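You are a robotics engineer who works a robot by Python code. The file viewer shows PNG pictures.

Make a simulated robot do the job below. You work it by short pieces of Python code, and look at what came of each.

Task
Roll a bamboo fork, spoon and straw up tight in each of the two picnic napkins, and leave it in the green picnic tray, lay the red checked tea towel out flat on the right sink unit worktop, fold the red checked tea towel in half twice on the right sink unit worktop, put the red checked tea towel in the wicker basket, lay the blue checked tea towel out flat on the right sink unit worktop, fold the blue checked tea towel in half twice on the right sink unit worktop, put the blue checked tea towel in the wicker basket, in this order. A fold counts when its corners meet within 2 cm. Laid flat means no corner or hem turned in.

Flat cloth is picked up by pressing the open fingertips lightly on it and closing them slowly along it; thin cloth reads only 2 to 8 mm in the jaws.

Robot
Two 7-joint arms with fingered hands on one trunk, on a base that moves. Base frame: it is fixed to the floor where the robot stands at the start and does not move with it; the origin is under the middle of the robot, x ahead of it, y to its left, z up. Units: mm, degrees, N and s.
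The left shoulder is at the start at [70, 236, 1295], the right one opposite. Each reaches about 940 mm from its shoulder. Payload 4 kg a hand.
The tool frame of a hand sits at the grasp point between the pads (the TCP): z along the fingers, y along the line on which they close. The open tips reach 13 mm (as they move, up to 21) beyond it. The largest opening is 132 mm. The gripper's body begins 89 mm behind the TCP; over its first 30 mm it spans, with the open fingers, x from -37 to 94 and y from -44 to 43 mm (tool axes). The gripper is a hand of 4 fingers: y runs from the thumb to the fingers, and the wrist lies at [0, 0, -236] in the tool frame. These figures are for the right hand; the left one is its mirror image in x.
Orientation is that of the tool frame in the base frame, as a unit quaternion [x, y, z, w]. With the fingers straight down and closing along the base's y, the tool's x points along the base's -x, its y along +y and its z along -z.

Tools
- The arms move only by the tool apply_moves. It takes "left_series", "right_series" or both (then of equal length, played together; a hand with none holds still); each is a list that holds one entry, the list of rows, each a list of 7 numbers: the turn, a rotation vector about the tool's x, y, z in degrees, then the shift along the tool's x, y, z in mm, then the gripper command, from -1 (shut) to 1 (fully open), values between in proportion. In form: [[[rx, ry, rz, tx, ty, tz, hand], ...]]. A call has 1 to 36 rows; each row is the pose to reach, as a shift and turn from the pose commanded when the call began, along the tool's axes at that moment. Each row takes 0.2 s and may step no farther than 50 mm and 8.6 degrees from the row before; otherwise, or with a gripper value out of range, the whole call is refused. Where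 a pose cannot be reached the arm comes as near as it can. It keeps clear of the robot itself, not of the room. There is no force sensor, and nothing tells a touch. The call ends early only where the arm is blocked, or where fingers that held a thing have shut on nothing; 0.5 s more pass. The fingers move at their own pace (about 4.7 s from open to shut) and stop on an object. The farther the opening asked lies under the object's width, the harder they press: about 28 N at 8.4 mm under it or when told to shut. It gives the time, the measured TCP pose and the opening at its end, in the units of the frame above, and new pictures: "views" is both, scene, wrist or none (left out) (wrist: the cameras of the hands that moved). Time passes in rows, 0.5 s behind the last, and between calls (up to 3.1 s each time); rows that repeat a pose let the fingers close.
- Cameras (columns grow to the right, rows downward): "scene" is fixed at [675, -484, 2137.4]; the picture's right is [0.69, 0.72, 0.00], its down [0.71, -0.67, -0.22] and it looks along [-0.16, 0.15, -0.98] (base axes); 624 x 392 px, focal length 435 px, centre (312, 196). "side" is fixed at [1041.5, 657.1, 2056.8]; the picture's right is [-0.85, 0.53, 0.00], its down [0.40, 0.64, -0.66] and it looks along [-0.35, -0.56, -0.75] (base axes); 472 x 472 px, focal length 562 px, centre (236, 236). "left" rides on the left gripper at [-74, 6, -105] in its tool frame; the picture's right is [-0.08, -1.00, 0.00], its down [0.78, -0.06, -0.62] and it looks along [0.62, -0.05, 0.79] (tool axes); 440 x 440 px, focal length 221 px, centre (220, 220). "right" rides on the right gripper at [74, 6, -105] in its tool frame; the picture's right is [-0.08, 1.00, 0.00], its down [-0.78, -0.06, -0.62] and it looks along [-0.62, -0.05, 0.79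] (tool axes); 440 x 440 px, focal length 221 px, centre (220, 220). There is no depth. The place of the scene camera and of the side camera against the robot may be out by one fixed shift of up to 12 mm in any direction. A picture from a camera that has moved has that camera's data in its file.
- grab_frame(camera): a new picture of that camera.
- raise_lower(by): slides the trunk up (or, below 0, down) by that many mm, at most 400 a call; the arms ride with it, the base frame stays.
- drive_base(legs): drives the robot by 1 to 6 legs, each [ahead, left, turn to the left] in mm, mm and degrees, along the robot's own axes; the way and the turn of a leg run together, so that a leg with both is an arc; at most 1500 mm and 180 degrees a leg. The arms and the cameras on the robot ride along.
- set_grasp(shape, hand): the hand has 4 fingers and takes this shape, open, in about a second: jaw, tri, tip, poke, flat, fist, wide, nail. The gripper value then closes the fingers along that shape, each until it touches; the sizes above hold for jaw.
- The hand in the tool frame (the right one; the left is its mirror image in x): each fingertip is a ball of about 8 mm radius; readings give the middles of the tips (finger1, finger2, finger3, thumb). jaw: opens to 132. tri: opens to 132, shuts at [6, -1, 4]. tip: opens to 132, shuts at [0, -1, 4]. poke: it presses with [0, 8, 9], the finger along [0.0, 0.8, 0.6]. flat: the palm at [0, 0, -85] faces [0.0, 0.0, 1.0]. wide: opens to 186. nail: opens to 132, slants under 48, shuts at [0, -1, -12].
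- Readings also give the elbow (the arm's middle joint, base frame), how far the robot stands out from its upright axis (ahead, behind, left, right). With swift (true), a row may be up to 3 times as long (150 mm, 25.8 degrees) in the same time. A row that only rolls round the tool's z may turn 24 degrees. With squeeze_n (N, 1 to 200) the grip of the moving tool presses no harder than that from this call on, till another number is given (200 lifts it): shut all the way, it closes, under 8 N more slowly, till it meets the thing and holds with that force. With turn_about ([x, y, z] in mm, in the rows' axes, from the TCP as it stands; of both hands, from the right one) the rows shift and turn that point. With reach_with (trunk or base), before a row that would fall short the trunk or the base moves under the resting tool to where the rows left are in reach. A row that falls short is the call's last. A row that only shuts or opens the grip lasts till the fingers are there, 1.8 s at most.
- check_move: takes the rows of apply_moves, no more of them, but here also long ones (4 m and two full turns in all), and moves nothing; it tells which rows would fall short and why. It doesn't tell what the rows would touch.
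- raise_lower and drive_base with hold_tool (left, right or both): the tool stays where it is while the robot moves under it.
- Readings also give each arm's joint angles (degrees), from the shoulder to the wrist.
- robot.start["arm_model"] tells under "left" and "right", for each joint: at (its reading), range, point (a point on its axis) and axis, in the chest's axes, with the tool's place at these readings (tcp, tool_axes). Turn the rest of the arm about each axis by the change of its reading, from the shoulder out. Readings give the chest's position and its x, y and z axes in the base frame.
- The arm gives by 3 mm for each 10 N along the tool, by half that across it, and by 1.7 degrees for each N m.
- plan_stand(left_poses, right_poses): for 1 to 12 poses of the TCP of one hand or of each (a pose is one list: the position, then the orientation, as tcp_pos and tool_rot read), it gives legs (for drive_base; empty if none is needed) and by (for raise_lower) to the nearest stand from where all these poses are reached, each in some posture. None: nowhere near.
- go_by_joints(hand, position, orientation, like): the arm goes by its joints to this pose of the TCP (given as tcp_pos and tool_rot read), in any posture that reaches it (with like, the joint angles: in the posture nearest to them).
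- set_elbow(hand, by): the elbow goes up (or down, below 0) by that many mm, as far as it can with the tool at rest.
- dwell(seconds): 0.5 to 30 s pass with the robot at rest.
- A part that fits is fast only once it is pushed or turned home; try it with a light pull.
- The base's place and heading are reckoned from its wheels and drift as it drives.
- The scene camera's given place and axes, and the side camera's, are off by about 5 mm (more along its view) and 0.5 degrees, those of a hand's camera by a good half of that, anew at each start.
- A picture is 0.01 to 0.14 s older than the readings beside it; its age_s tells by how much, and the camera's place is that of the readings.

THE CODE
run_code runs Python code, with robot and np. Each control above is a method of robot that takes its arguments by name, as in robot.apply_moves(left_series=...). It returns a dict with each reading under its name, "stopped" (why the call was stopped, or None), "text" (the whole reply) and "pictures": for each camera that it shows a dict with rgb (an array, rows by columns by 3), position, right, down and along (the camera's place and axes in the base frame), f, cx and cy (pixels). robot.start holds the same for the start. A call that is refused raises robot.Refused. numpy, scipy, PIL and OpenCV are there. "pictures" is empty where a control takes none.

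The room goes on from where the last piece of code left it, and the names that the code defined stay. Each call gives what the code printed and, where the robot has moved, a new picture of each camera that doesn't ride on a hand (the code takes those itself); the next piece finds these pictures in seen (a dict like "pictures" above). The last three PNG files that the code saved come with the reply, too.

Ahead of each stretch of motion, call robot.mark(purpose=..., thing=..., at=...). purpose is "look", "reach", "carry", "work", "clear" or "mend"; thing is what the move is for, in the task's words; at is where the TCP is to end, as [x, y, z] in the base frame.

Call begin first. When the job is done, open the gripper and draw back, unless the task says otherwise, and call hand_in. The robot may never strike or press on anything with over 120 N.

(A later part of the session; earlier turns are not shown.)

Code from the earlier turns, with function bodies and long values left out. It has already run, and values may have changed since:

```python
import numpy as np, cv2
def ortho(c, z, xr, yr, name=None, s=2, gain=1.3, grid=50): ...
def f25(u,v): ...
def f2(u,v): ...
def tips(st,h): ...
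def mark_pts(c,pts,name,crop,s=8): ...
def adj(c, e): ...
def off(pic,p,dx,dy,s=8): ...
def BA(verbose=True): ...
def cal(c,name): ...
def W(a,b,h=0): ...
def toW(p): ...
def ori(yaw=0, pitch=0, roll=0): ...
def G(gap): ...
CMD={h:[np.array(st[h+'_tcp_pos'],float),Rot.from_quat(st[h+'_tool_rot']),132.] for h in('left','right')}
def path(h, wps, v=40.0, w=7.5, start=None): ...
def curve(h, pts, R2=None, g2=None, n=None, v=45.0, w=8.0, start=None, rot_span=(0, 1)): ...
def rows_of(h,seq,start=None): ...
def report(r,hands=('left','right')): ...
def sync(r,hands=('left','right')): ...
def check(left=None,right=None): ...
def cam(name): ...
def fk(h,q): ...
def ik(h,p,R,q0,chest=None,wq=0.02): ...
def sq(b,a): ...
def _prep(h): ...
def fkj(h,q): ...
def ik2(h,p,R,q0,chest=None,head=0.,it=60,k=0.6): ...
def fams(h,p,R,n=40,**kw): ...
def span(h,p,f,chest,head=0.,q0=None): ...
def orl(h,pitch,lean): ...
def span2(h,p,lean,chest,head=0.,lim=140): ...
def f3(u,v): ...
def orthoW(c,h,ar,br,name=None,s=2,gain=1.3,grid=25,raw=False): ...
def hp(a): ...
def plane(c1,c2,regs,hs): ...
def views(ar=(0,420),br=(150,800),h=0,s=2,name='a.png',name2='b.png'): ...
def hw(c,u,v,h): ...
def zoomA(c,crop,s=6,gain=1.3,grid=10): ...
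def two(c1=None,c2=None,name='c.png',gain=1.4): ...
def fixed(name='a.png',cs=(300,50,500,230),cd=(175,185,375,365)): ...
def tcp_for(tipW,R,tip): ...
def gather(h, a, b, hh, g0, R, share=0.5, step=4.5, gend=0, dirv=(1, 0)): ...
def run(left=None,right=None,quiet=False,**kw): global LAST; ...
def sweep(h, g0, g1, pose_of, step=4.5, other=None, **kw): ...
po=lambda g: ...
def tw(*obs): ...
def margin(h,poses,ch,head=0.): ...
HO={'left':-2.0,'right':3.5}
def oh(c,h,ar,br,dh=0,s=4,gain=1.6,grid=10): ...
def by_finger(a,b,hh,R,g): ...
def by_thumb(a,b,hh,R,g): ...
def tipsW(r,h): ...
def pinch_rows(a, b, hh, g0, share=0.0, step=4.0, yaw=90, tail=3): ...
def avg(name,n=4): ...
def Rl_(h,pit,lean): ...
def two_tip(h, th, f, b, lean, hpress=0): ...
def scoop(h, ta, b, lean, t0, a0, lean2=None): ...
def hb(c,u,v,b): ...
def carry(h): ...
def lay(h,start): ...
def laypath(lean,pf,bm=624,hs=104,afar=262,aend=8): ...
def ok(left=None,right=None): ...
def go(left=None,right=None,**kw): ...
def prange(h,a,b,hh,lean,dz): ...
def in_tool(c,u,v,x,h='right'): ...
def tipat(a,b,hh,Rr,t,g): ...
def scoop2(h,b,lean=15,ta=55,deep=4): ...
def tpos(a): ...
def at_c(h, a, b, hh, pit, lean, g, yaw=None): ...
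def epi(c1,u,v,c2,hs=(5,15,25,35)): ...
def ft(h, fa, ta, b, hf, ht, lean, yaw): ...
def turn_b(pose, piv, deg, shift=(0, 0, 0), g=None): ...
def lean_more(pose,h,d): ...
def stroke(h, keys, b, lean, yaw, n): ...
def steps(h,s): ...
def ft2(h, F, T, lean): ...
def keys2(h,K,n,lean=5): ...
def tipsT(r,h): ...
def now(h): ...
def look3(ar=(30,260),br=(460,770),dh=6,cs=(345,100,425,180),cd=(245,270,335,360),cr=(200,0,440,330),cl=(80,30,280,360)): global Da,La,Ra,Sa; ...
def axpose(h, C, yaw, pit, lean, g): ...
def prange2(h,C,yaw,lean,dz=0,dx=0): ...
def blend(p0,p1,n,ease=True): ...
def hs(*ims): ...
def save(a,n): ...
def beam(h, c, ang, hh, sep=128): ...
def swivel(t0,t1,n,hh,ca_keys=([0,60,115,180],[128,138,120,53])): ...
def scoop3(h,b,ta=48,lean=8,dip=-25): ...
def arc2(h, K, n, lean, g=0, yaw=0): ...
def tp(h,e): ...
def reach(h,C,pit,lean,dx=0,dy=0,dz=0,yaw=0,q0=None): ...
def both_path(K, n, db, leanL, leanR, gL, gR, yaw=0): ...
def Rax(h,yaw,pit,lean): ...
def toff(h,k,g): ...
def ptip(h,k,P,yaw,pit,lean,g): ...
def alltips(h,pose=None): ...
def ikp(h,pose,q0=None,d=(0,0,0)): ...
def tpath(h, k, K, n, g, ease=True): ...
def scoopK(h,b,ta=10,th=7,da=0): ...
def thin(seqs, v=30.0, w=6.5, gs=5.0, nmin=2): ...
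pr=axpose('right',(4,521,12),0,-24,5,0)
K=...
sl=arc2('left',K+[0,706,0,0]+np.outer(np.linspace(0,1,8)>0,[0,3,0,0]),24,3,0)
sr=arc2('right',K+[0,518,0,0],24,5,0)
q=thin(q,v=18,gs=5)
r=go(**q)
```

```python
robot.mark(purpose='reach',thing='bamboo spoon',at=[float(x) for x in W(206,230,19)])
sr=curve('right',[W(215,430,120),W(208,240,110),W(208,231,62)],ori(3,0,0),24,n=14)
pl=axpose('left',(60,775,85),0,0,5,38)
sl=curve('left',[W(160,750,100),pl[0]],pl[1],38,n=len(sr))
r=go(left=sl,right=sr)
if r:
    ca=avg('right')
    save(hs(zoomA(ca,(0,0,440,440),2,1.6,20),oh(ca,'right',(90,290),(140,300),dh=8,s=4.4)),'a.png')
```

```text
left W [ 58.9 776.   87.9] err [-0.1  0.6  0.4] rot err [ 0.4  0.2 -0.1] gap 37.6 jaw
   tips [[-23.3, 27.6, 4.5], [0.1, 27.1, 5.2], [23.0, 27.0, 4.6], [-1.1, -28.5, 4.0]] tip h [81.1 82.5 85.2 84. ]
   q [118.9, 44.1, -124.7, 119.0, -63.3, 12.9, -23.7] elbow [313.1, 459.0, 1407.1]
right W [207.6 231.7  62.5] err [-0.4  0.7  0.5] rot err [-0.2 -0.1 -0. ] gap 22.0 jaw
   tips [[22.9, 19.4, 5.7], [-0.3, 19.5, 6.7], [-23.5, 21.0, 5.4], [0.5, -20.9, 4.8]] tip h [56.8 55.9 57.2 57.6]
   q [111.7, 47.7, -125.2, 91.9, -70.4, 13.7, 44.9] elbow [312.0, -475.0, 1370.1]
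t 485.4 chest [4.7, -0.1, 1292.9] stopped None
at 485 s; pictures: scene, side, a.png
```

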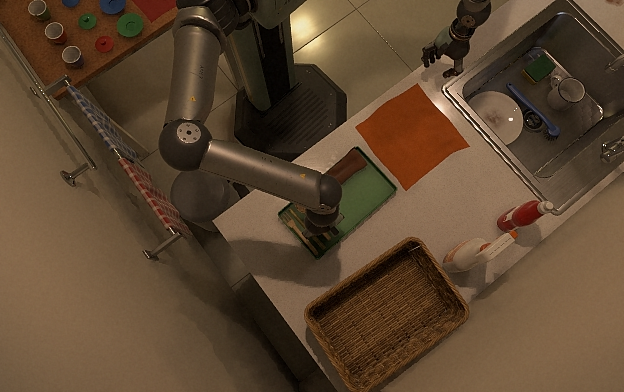

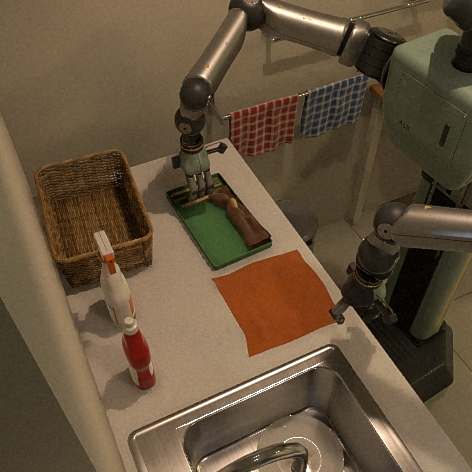

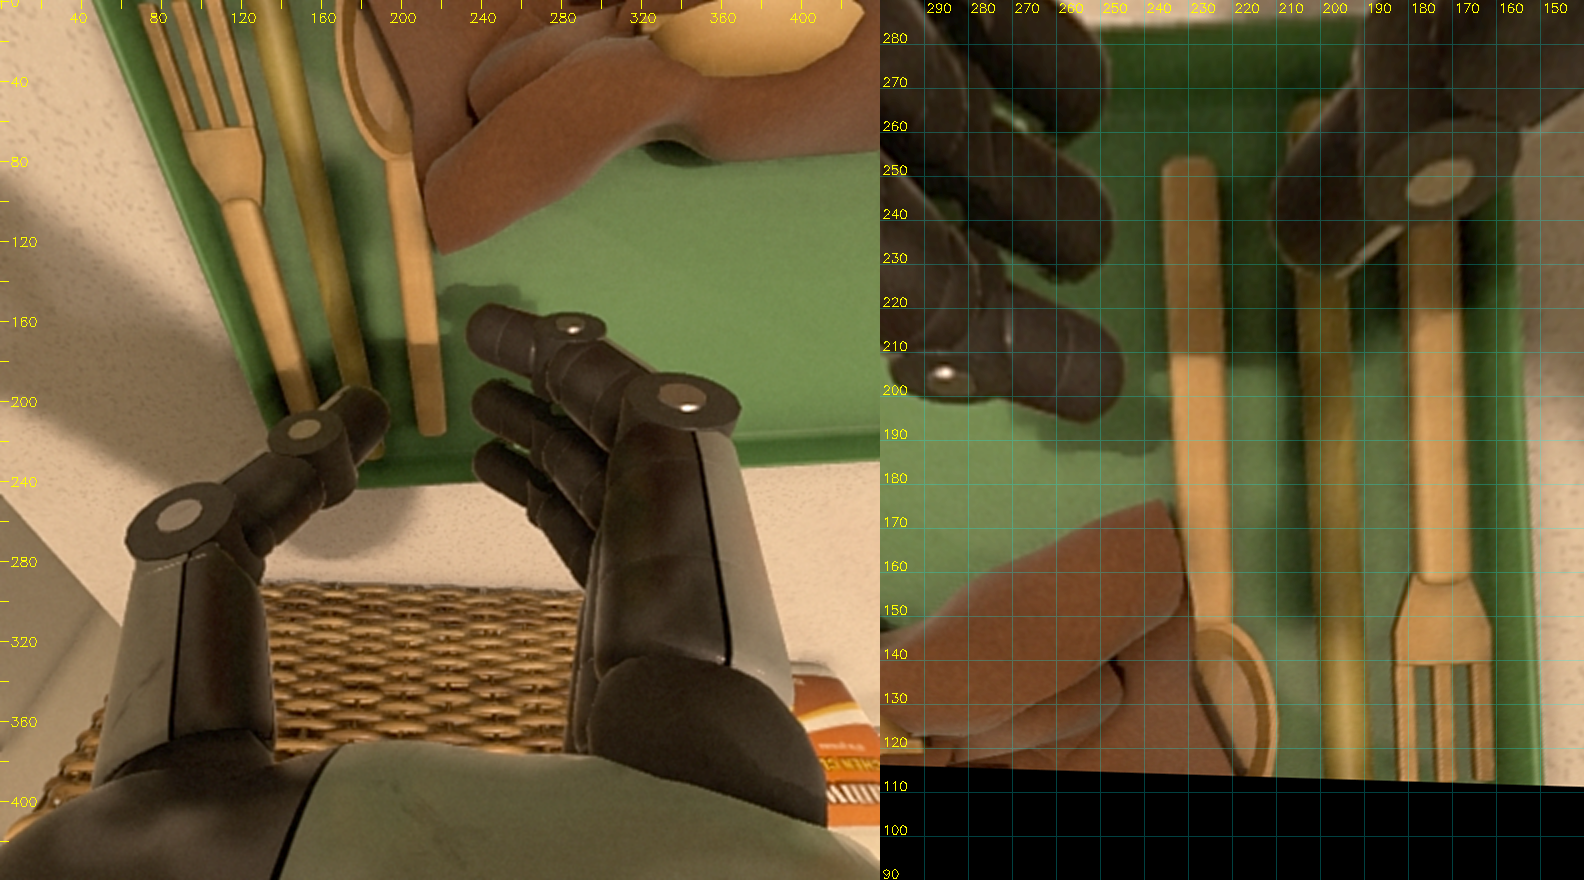

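```python
def cpose(a,b,h,yaw,g,pit=0,roll=0,hand='right'):
    # pinch centre (between the tip centres) at a,b,true h; yaw as for ori
    Rr=ori(yaw,pit,roll); return (W(a,b,h+HO[hand])-Rr.apply([0,-1,4.5]),Rr,float(g))
sr=blend(CMD['right'],cpose(210,230.5,10.6,3,18),6)
r=go(right=sr)
sr=[cpose(210,229,10.6,3,0)]*2
r=go(right=sr,squeeze_n=5)
ca=cam('right'); save(zoomA(ca,(60,0,380,320),3,1.6,20),'a.png')
```

```text
right W [209.9 232.7  19.7] err [-0.   1.2  1.1] rot err [-0.2 -0.1 -0. ] gap 17.8 jaw
   tips [[23.4, 16.5, 5.3], [0.3, 16.9, 5.9], [-23.6, 17.5, 6.1], [0.3, -18.4, 3.7]] tip h [14.4 13.9 13.7 15.9]
   q [107.5, 46.3, -127.2, 90.0, -65.3, 11.9, 45.2] elbow [321.9, -469.8, 1352.1]
t 486.8 chest [4.7, 0.1, 1292.4] stopped None
right W [209.5 231.3  20.4] err [-0.5  1.3  1.8] rot err [-0.2 -0.2 -0. ] gap 6.6 jaw
   tips [[23.4, 12.3, 6.0], [-0.7, 12.1, 5.5], [-22.9, 11.5, 6.0], [0.5, -15.3, 4.2]] tip h [14.4 15.  14.5 16.1]
   q [107.6, 46.6, -127.2, 90.0, -65.3, 11.8, 45.0] elbow [320.8, -471.1, 1352.3]
t 487.6 chest [4.3, 0.2, 1292.4] stopped None
at 488 s; pictures: scene, side, a.png
```

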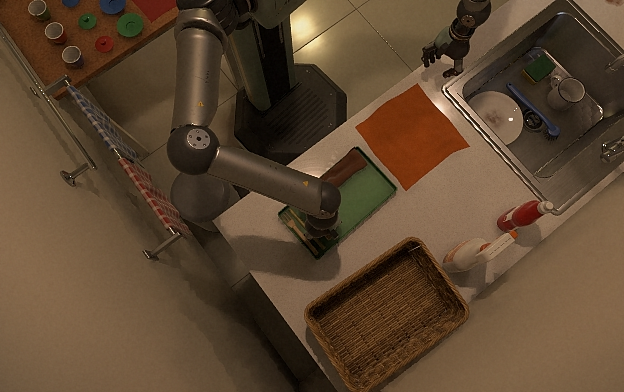

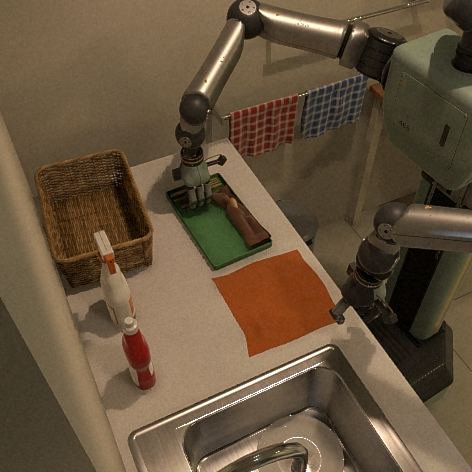

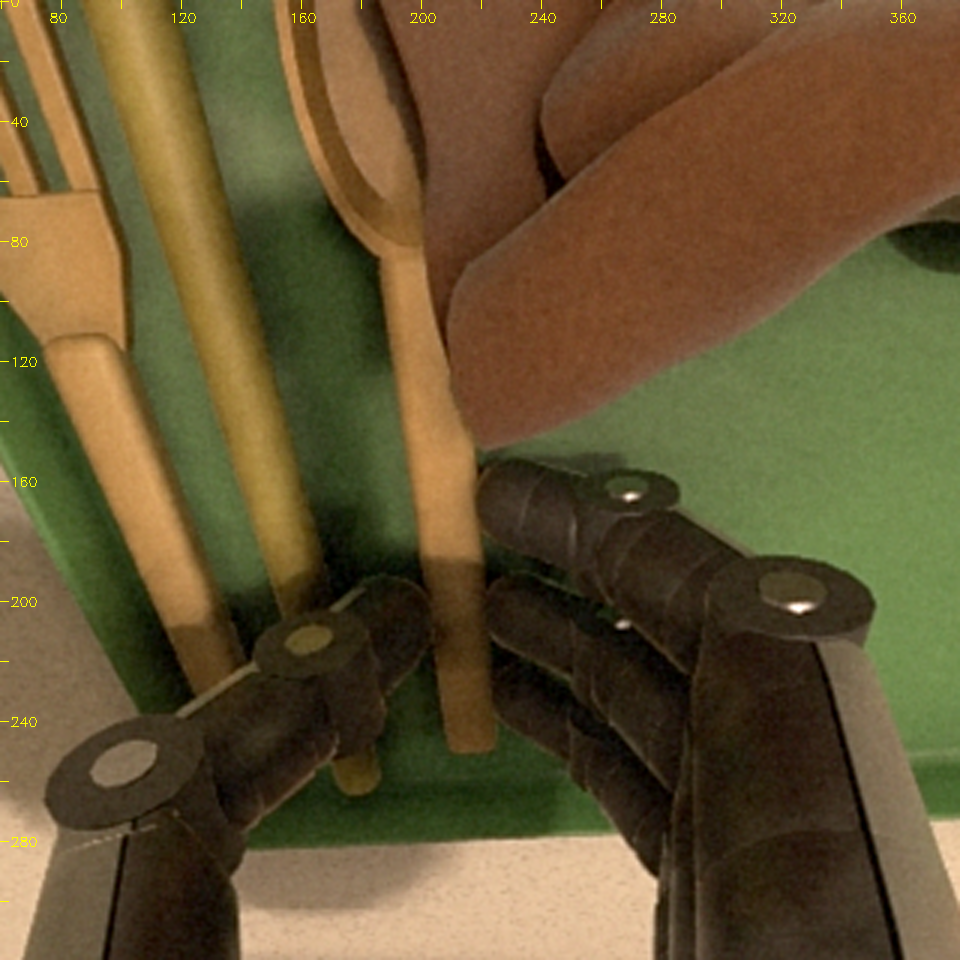

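```python
robot.mark(purpose='carry',thing='bamboo spoon',at=[float(x) for x in W(85,632,16)])
sr=[cpose(a_,b_,h_,3,0) for a_,b_,h_ in[(210,229,10.6),(211,228,15),(214,225,22),(219,221,31),(224,218,42),(226,217,55),(226,218,66)]]
r=go(right=sr)
ca=cam('right'); save(zoomA(ca,(0,0,440,440),2,1.6,20),'a.png')
```

```text
right W [225.4 220.5  75. ] err [-0.5  1.5  1. ] rot err [-0.2 -0.1 -0. ] gap 0.0 jaw
   tips [[22.5, 4.1, 4.4], [-0.1, 8.2, 6.1], [-23.4, 2.9, 5.0], [-0.1, -5.5, 2.9]] tip h [70.6 68.9 70.1 72.1]
   q [112.6, 46.2, -125.9, 86.8, -71.2, 16.3, 41.3] elbow [316.0, -468.9, 1374.9]
t 489.5 chest [4.7, -0.2, 1292.4] stopped None
at 489 s; pictures: scene, side, a.png
```

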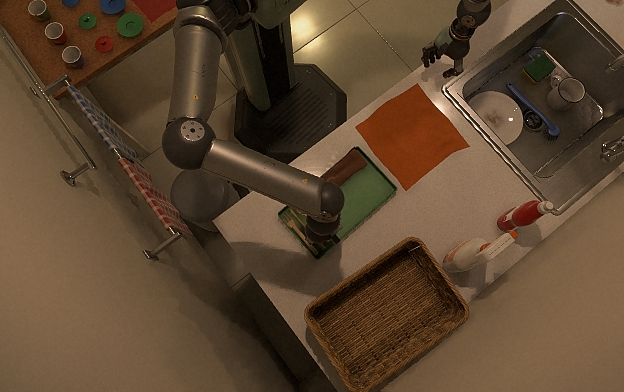

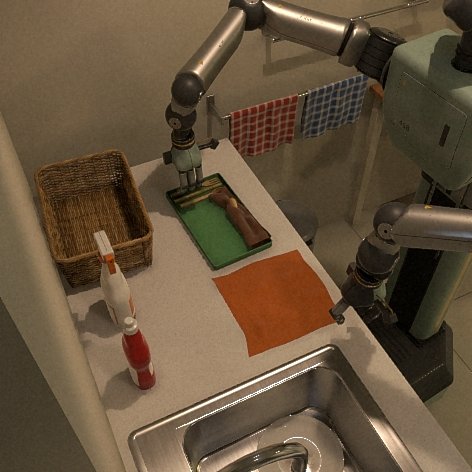

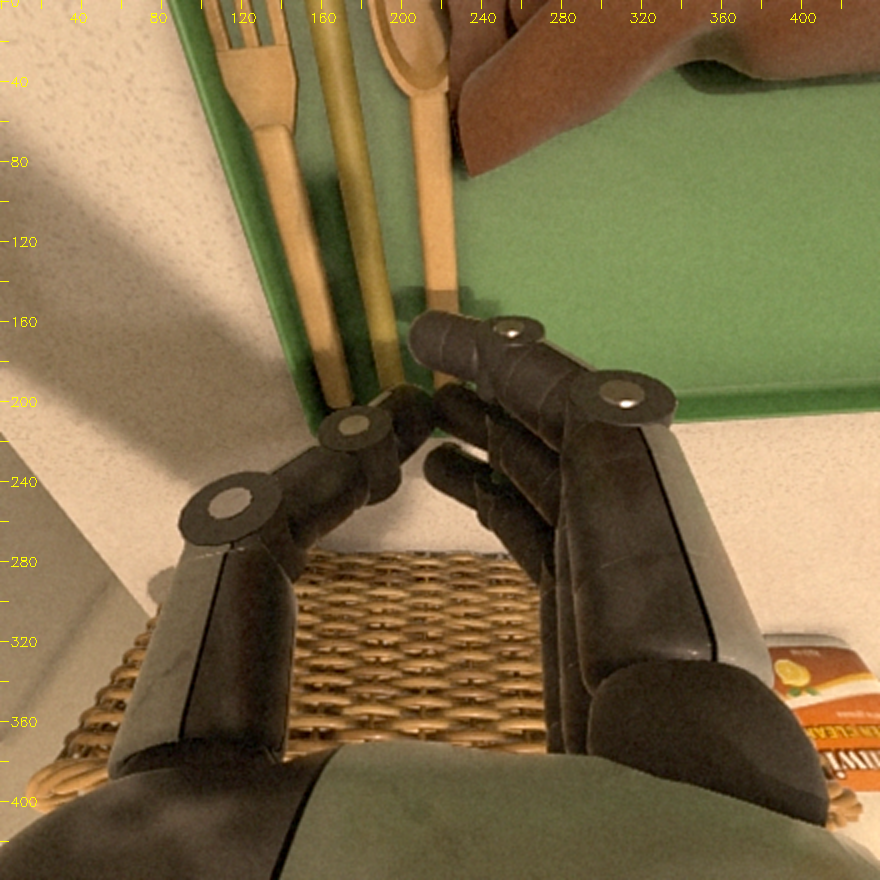

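```python
robot.mark(purpose='mend',thing='bamboo spoon',at=[float(x) for x in W(215,230,50)])
r=robot.set_grasp(shape='nail',hand='right'); CMD['right'][2]=132.
p1=(W(212,231,62),ori(3,0,0),19.)
sr=blend(CMD['right'],p1,4)+[p1]*2
r=go(right=sr)
if r['right_finger_gap']>23: r=go(right=[p1]*2)
ca=avg('right'); save(hs(zoomA(ca,(0,0,440,440),2,1.6,20),oh(ca,'right',(90,290),(140,300),dh=8,s=4.4)),'a.png')
S,D=fixed(cs=(270,170,370,270),cd=(140,120,240,220),name='b.png')
```

```text
right W [212.2 231.5  62.9] err [0.2 0.5 0.9] rot err [-0.2 -0.1 -0. ] gap 49.1 nail
   tips [[22.9, 102.0, -12.2], [-0.2, 26.8, -9.7], [-22.8, 98.0, -8.0], [-0.1, -40.2, -2.9]] tip h [75.5 72.7 71.3 65.6]
   q [111.5, 47.1, -125.2, 90.7, -70.4, 14.1, 44.4] elbow [314.0, -473.0, 1369.1]
t 492.1 chest [4.8, -0.2, 1292.4] stopped None
right W [212.2 231.5  62.9] err [0.2 0.5 0.9] rot err [-0.2 -0.1 -0. ] gap 20.9 nail
   tips [[22.9, 102.0, -12.2], [0.1, 17.2, -11.2], [-22.8, 98.0, -8.0], [0.2, -21.0, -12.3]] tip h [75.5 74.2 71.3 75.1]
   q [111.5, 47.1, -125.2, 90.7, -70.4, 14.1, 44.4] elbow [314.0, -473.0, 1369.1]
t 493.1 chest [4.8, -0.2, 1292.4] stopped None
at 493 s; pictures: scene, side, a.png, b.png
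```

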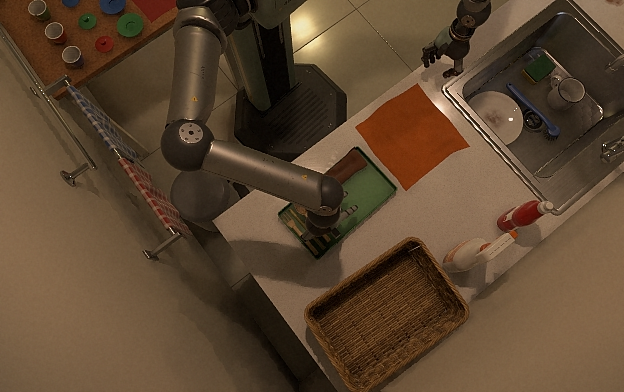

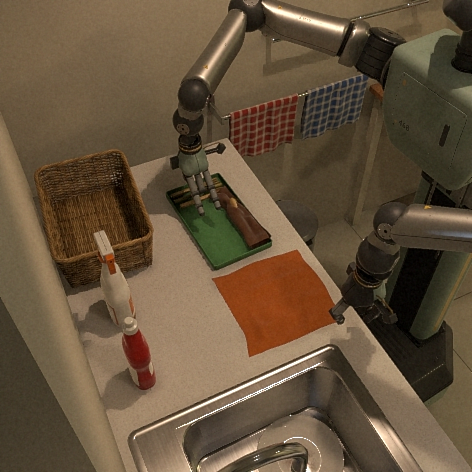

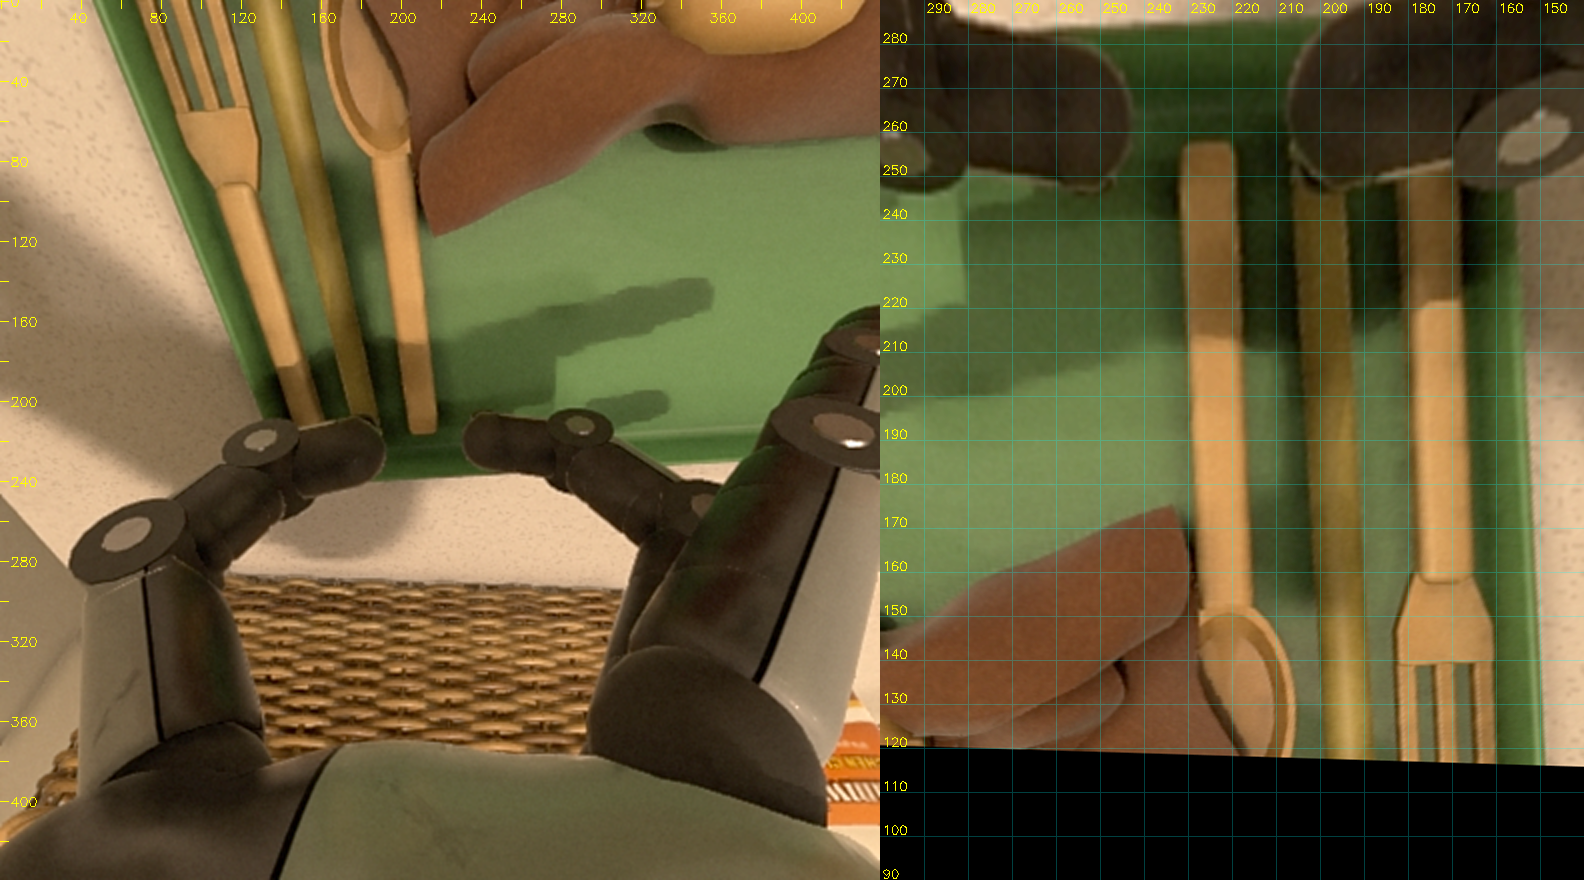

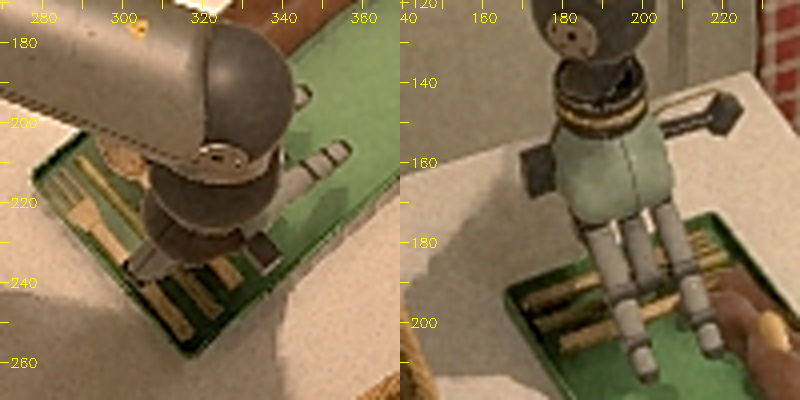

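```python
def tool_ray(u,v,x0,h='right'):
    o=np.array([74,6,-105.]); rt=np.array([-0.08,1.0,0]); dn=np.array([-0.78,-0.06,-0.62]); al=np.array([-0.62,-0.05,0.79])
    d=al+rt*(u-220)/221+dn*(v-220)/221; t=(x0-o[0])/d[0]; return (o+t*d).round(1)
for nm,u,v,x0 in[('thumb knuckle',130,219,10),('thumb ball',176,224,0),('thumb mid joint',63,266,12),('finger knuckle',289,212,10),('finger ball',246,220,0),('thumb nail edge',186,209,0),('finger nail',238,206,0)]:
    print(nm,tool_ray(u,v,x0))
save(zoomA(ca,(90,180,330,260),6,2.4,20),'a.png')
```

```text
thumb knuckle [ 10.  -44.1 -18.1]
thumb ball [  0.  -23.9 -11.8]
thumb mid joint [ 12.  -60.  -48.5]
finger knuckle [ 10.   33.4 -20.7]
finger ball [  0.   14.  -12.1]
thumb nail edge [  0.  -20.1   1.8]
finger nail [ 0.  10.5  1.3]
at 493 s; pictures: a.png
```

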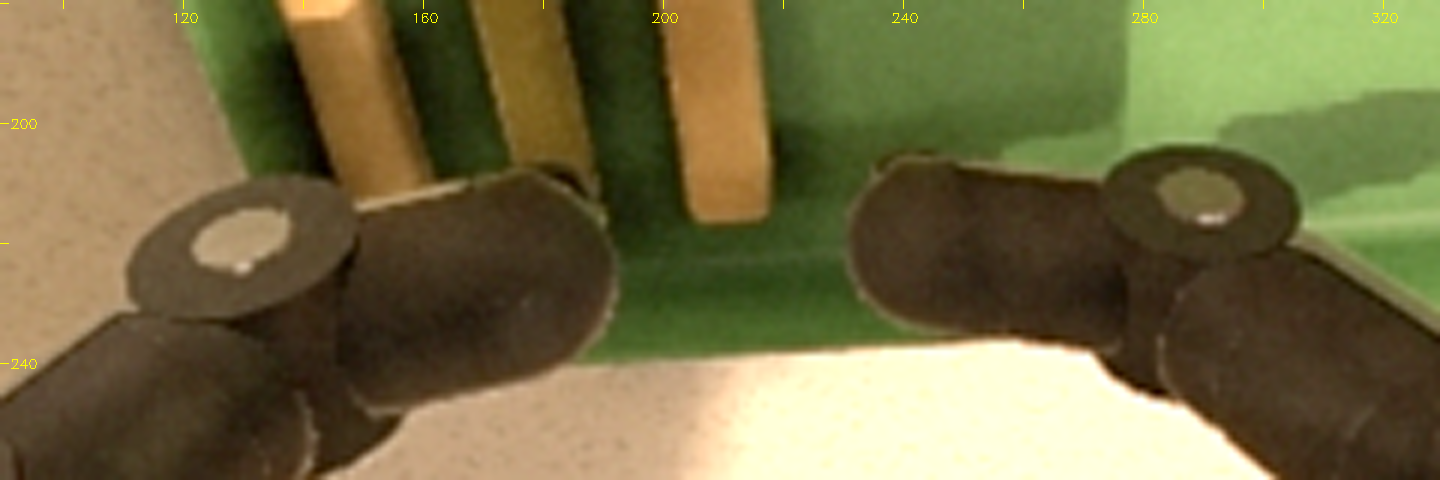

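```python
def tnail(a,b,h,yaw,g=56,roll=0,pit=0):
    Rr=ori(yaw,pit,roll); return (W(a,b,h+HO['right'])-Rr.apply([0,-(g/2+10),4]),Rr,float(g))
robot.mark(purpose='work',thing='bamboo spoon',at=[float(x) for x in W(222,274,18)])
sr=blend(CMD['right'],tnail(222,210,30,3),7)
r=go(right=sr); print(tipsT(r,'right'))
ca=cam('right'); save(hs(zoomA(ca,(0,0,440,440),2,1.6,20),oh(ca,'right',(90,290),(140,300),dh=8,s=4.4)),'a.png')
```

```text
right W [220.  249.   38.2] err [-0.1  1.   0.7] rot err [-0.2 -0.1 -0. ] gap 55.0 nail
   tips [[23.3, 103.6, -13.0], [-0.3, 35.8, -5.5], [-23.0, 103.1, -12.9], [0.6, -36.7, -7.0]] tip h [51.6 43.8 51.6 45.1]
   q [108.0, 44.0, -125.3, 88.4, -67.4, 13.3, 45.9] elbow [330.1, -459.0, 1359.2]
t 495.2 chest [4.8, -0.6, 1293.7] stopped None
[[191.2 351.2  48.1]
 [218.4 284.7  40.3]
 [237.5 353.1  48.1]
 [221.3 212.3  41.6]]
at 495 s; pictures: scene, side, a.png
```

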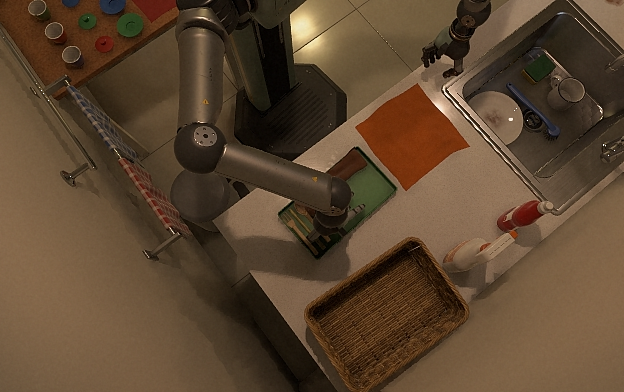

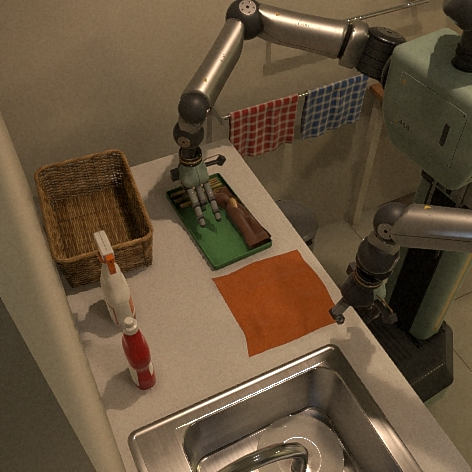

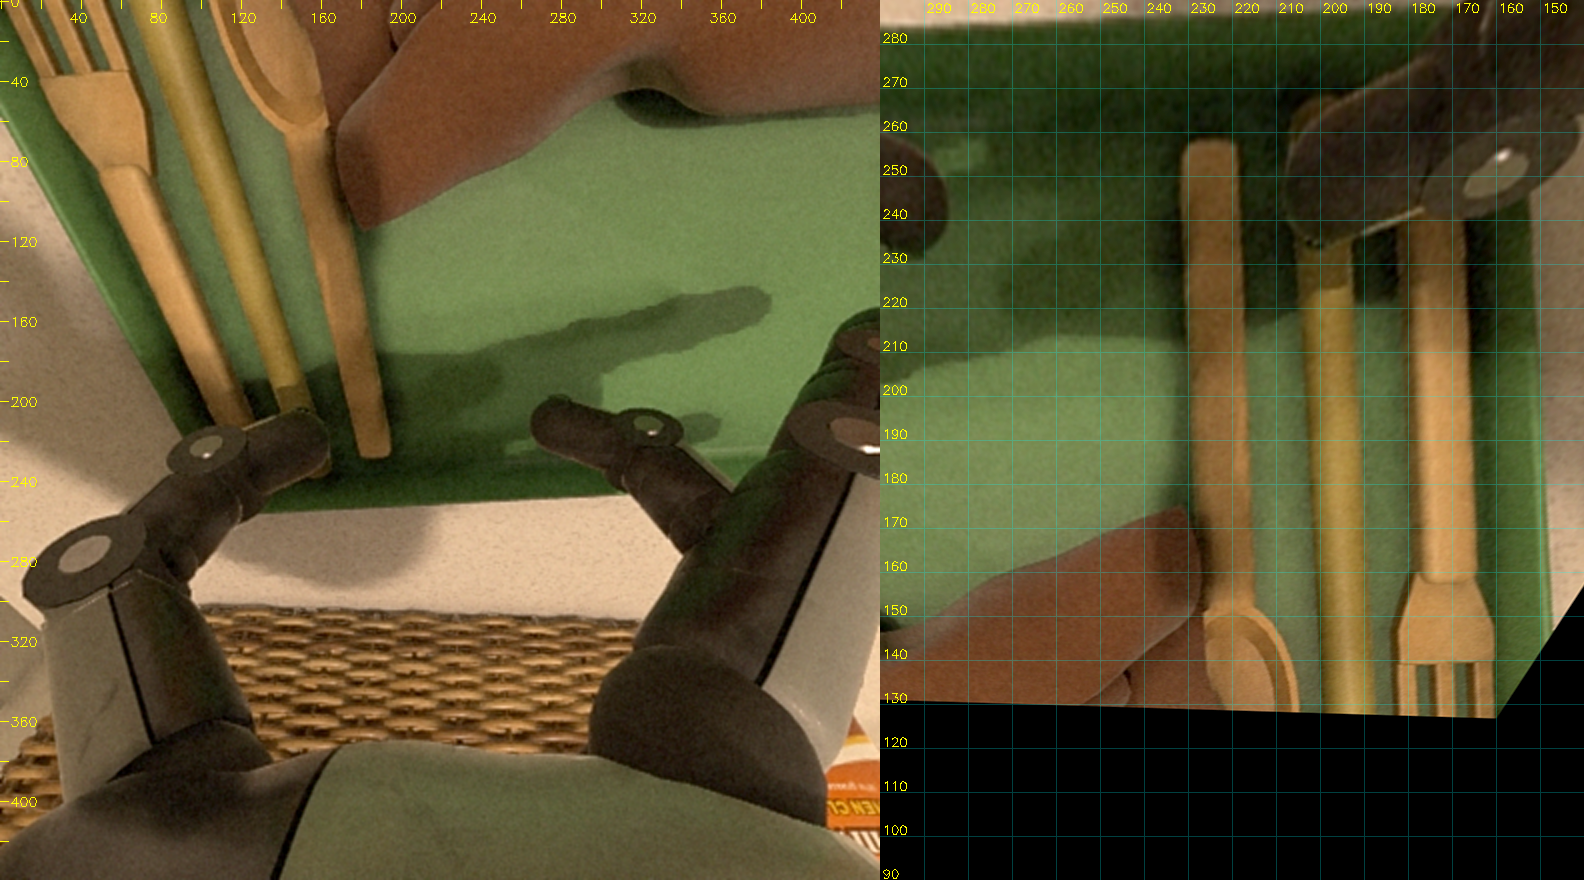

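```python
def tnail(a,b,h,yaw,g=56,roll=0,pit=0):
    Rr=ori(yaw,pit,roll); return (W(a,b,h+HO['right'])-Rr.apply([0.4,-36.7,-7]),Rr,float(g))
sr=blend(CMD['right'],tnail(221,223.5,15.3,3),4)+blend(tnail(221,223.5,15.3,3),tnail(217,251,15.3,16),6)
r=go(right=sr); print(tipsT(r,'right'))
ca=cam('right'); save(hs(zoomA(ca,(0,0,440,440),2,1.6,20),oh(ca,'right',(90,290),(140,300),dh=8,s=4.4)),'a.png')
```

```text
right W [207.5 287.9  12.9] err [0.2 1.5 1.1] rot err [ 0.  -0.1 -0.1] gap 55.2 nail
   tips [[23.3, 103.6, -13.0], [-0.3, 35.8, -5.5], [-23.0, 103.1, -12.9], [0.0, -35.6, -7.7]] tip h [25.8 18.4 25.8 20.6]
   q [106.0, 40.4, -126.5, 91.6, -63.5, 11.2, 39.7] elbow [344.8, -441.0, 1354.2]
t 497.7 chest [4.6, -0.2, 1294.0] stopped None
[[156.4 381.   22.3]
 [197.9 322.4  14.9]
 [201.  393.4  22.3]
 [217.3 253.7  17.1]]
at 498 s; pictures: scene, side, a.png
```

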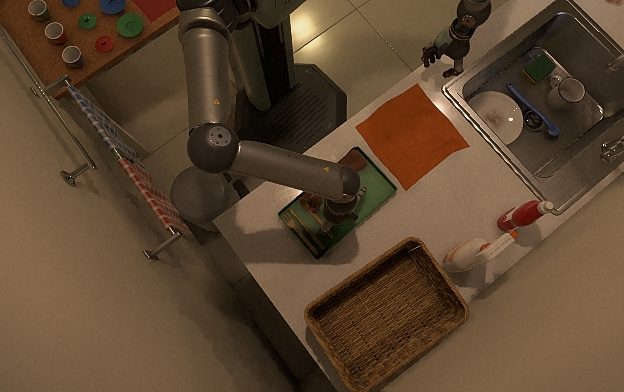

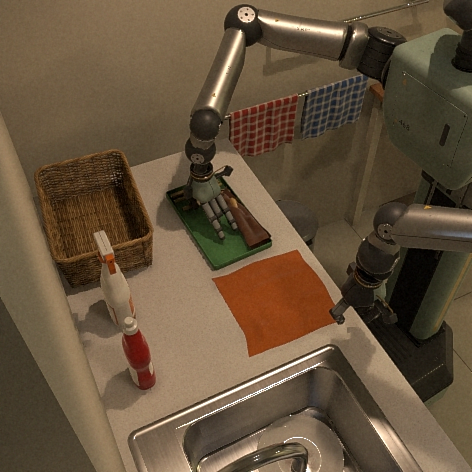

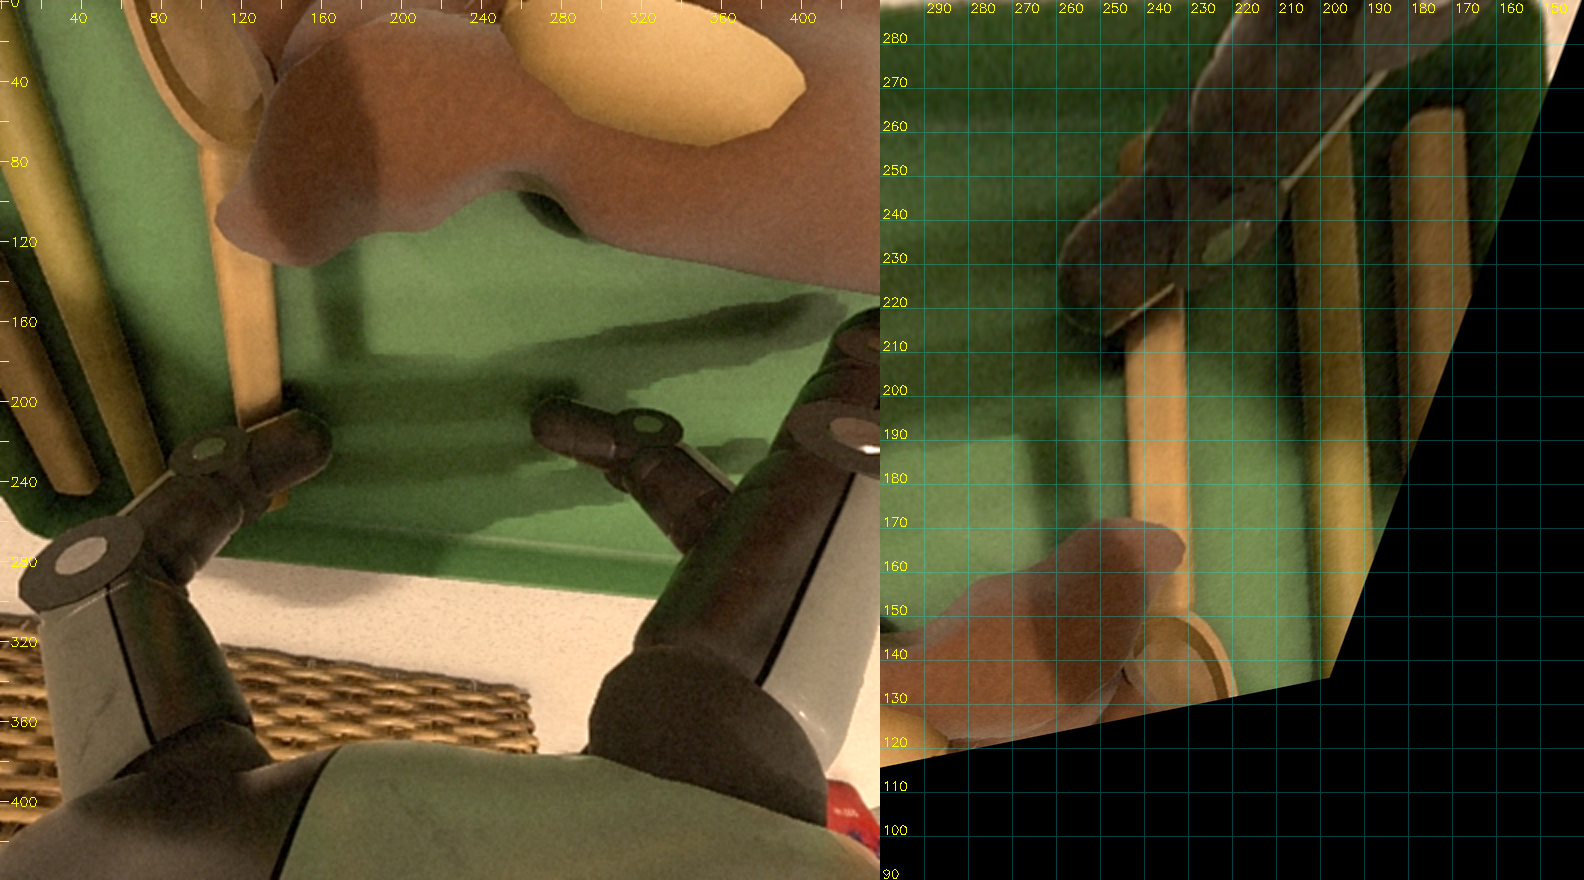

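```python
k=[(217,251,15.3,16),(219,240,24,10),(222,223,22,5),(222,222,11.5,4),(221,238,11.5,8),(218,236,24,10)]
sr=[]
for i in range(1,len(k)): sr+=blend(tnail(*k[i-1]),tnail(*k[i]),30,ease=False)
sr+=blend(sr[-1],(W(206,251,22),ori(11,0,-5),19.),60,ease=False)
q=thin({'right':sr},v=9,gs=1e3); r=go(right=q['right']+[q['right'][-1]]); print(tipsT(r,'right'))
ca=cam('right'); save(hs(zoomA(ca,(0,0,440,440),2,1.6,20),oh(ca,'right',(90,290),(140,300),dh=8,s=4.4)),'a.png')
```

```text
right W [205.7 252.3  22.6] err [-0.3  1.3  0.6] rot err [ 0.  -0.2 -0.3] gap 22.0 nail
   tips [[23.3, 103.6, -13.0], [-0.3, 17.3, -10.8], [-23.0, 103.1, -12.9], [-0.4, -21.6, -11.8]] tip h [43.9 34.8 44.7 32.5]
   q [105.0, 49.1, -122.4, 91.4, -64.8, 12.4, 36.6] elbow [314.0, -481.2, 1342.0]
t 500.6 chest [4.8, -0.3, 1294.1] stopped None
[[162.5 347.8  40.4]
 [202.5 268.3  31.3]
 [208.  356.4  41.2]
 [210.2 230.2  29. ]]
at 501 s; pictures: scene, side, a.png
```

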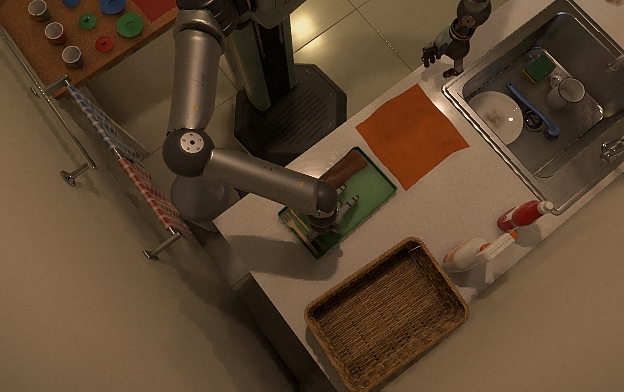

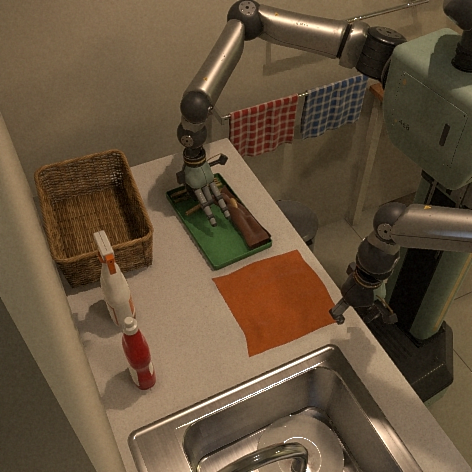

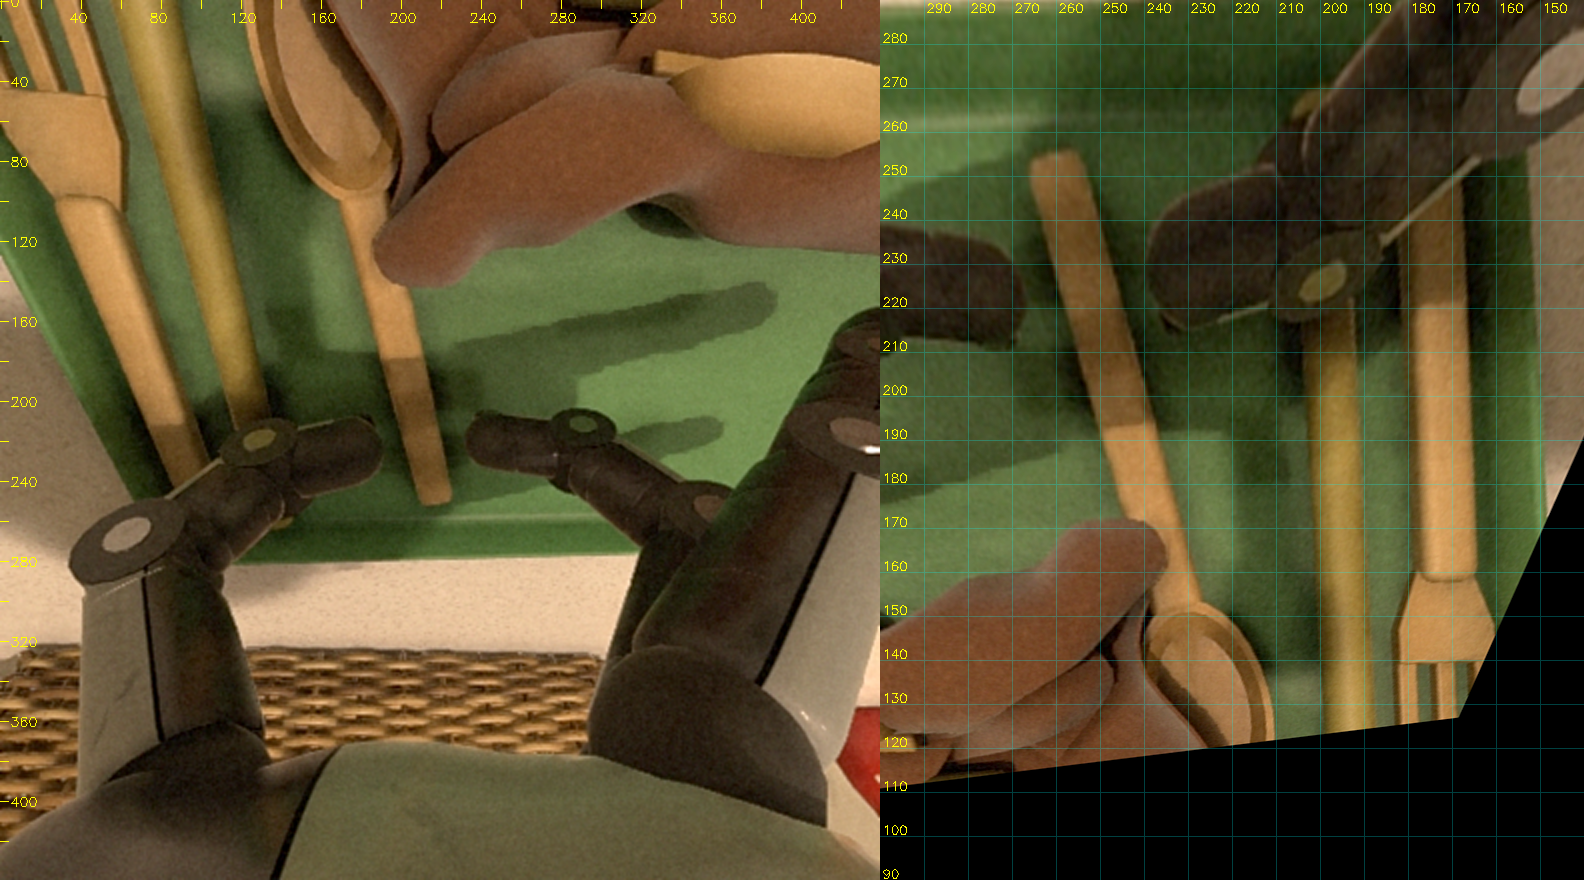

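```python
robot.mark(purpose='reach',thing='bamboo spoon',at=[float(x) for x in W(203,250,2.5)])
Rn=ori(14,0,-7)
sr=blend(CMD['right'],(W(203,250.2,2.0),Rn,19.),4)
r=go(right=sr)
r=go(right=[(W(203,249.5,2.0),Rn,0.)]*3,squeeze_n=5)
robot.mark(purpose='carry',thing='bamboo spoon',at=[float(x) for x in W(85,632,6)])
r=go(right=[(W(a_,b_,h_),Rn,0.) for a_,b_,h_ in[(203,249,6),(205,245,12),(208,240,20),(211,237,29),(213,236,40),(214,238,52)]])
ca=cam('right'); save(zoomA(ca,(0,0,440,440),2,1.6,20),'a.png')
```

```text
right W [203.2 250.7   4.4] err [0.2 0.5 2.4] rot err [0.1 0.1 0.2] gap 18.5 nail
   tips [[23.3, 103.6, -13.0], [0.1, 16.9, -10.6], [-23.3, 103.9, -11.7], [-0.8, -18.4, -13.4]] tip h [28.7 16.9 28.7 15.6]
   q [102.8, 49.9, -122.7, 90.5, -62.1, 12.6, 32.6] elbow [311.8, -483.8, 1332.0]
t 501.7 chest [4.3, -0.5, 1294.2] stopped None
right W [203.1 250.    3.3] err [0.1 0.5 1.3] rot err [-0.1 -0.2  0.2] gap 8.6 nail
   tips [[23.1, 89.4, -2.5], [0.2, 10.7, -11.6], [-23.6, 89.4, -1.7], [-0.6, -13.7, -13.2]] tip h [15.7 16.1 16.5 14.8]
   q [102.7, 50.4, -122.6, 90.8, -61.7, 12.5, 32.4] elbow [310.1, -485.9, 1330.9]
t 503.4 chest [4.6, -0.5, 1294.1] stopped None
right W [214.2 238.5  52.4] err [0.2 0.5 0.4] rot err [-0.1 -0.3 -0. ] gap 7.9 nail
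   tips [[23.2, 86.9, 0.2], [0.2, 10.7, -11.6], [-23.2, 85.8, -0.4], [-0.6, -13.7, -13.2]] tip h [61.8 65.2 63.9 63.9]
   q [107.6, 51.1, -121.2, 89.4, -67.4, 16.0, 30.0] elbow [303.1, -489.0, 1351.1]
t 505.1 chest [4.7, -0.4, 1294.1] stopped None
at 505 s; pictures: scene, side, a.png
```

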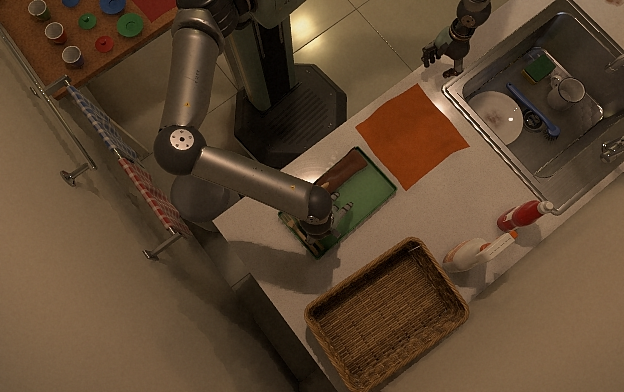

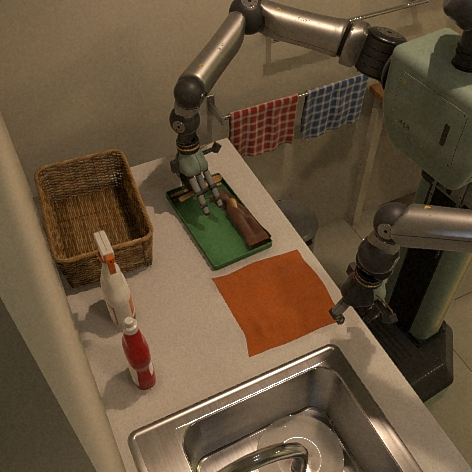

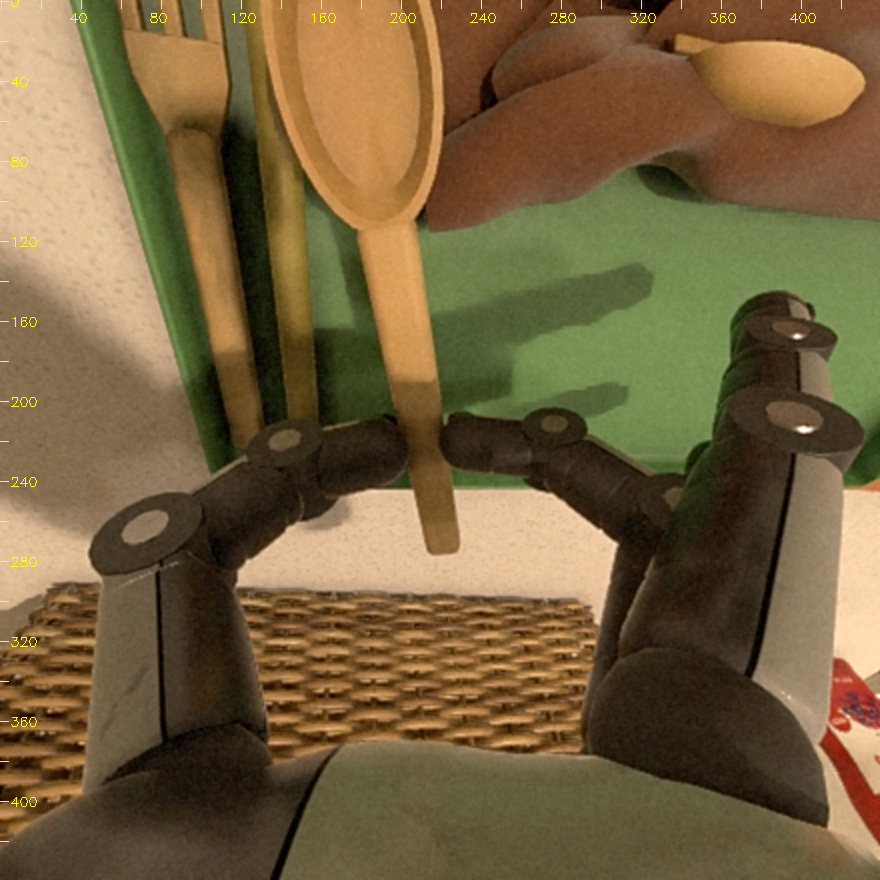

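```python
def tool_z(u,v,z0):
    o=np.array([74,6,-105.]); rt=np.array([-0.08,1.0,0]); dn=np.array([-0.78,-0.06,-0.62]); al=np.array([-0.62,-0.05,0.79])
    d=al+rt*(u-220)/221+dn*(v-220)/221; t=(z0-o[2])/d[2]; return (o+t*d).round(1)
print(tool_z(194,112,-9),tool_z(221,275,-9))
sr=curve('right',[W(205,300,105),W(120,560,105),W(107,621,50),W(107,621,14)],ori(90,8,0),0,n=15,rot_span=(0.05,0.85))
r=go(right=sr)
if r:
    ca=avg('right'); cb=avg('left')
    save(hs(oh(ca,'right',(10,180),(480,760),dh=8,s=3.2),oh(cb,'left',(10,180),(480,760),dh=8,s=3.2)),'a.png')
```

```text
[53.9 -6.1 -9. ] [-49.   -3.1  -9. ]
right W [106.8 620.6  14.5] err [-0.2 -0.4  0.5] rot err [ 0.2 -0.3  0. ] gap 8.1 nail
   tips [[23.2, 86.9, 0.2], [0.2, 10.7, -11.6], [-23.2, 85.8, -0.4], [-0.6, -13.7, -13.2]] tip h [26.  27.4 26.7 25.7]
   q [102.0, -1.8, -118.7, 81.0, -62.6, 23.8, -0.5] elbow [412.0, -197.0, 1350.1]
t 509.2 chest [4.9, 1.3, 1293.2] stopped None
at 509 s; pictures: scene, side, a.png
```

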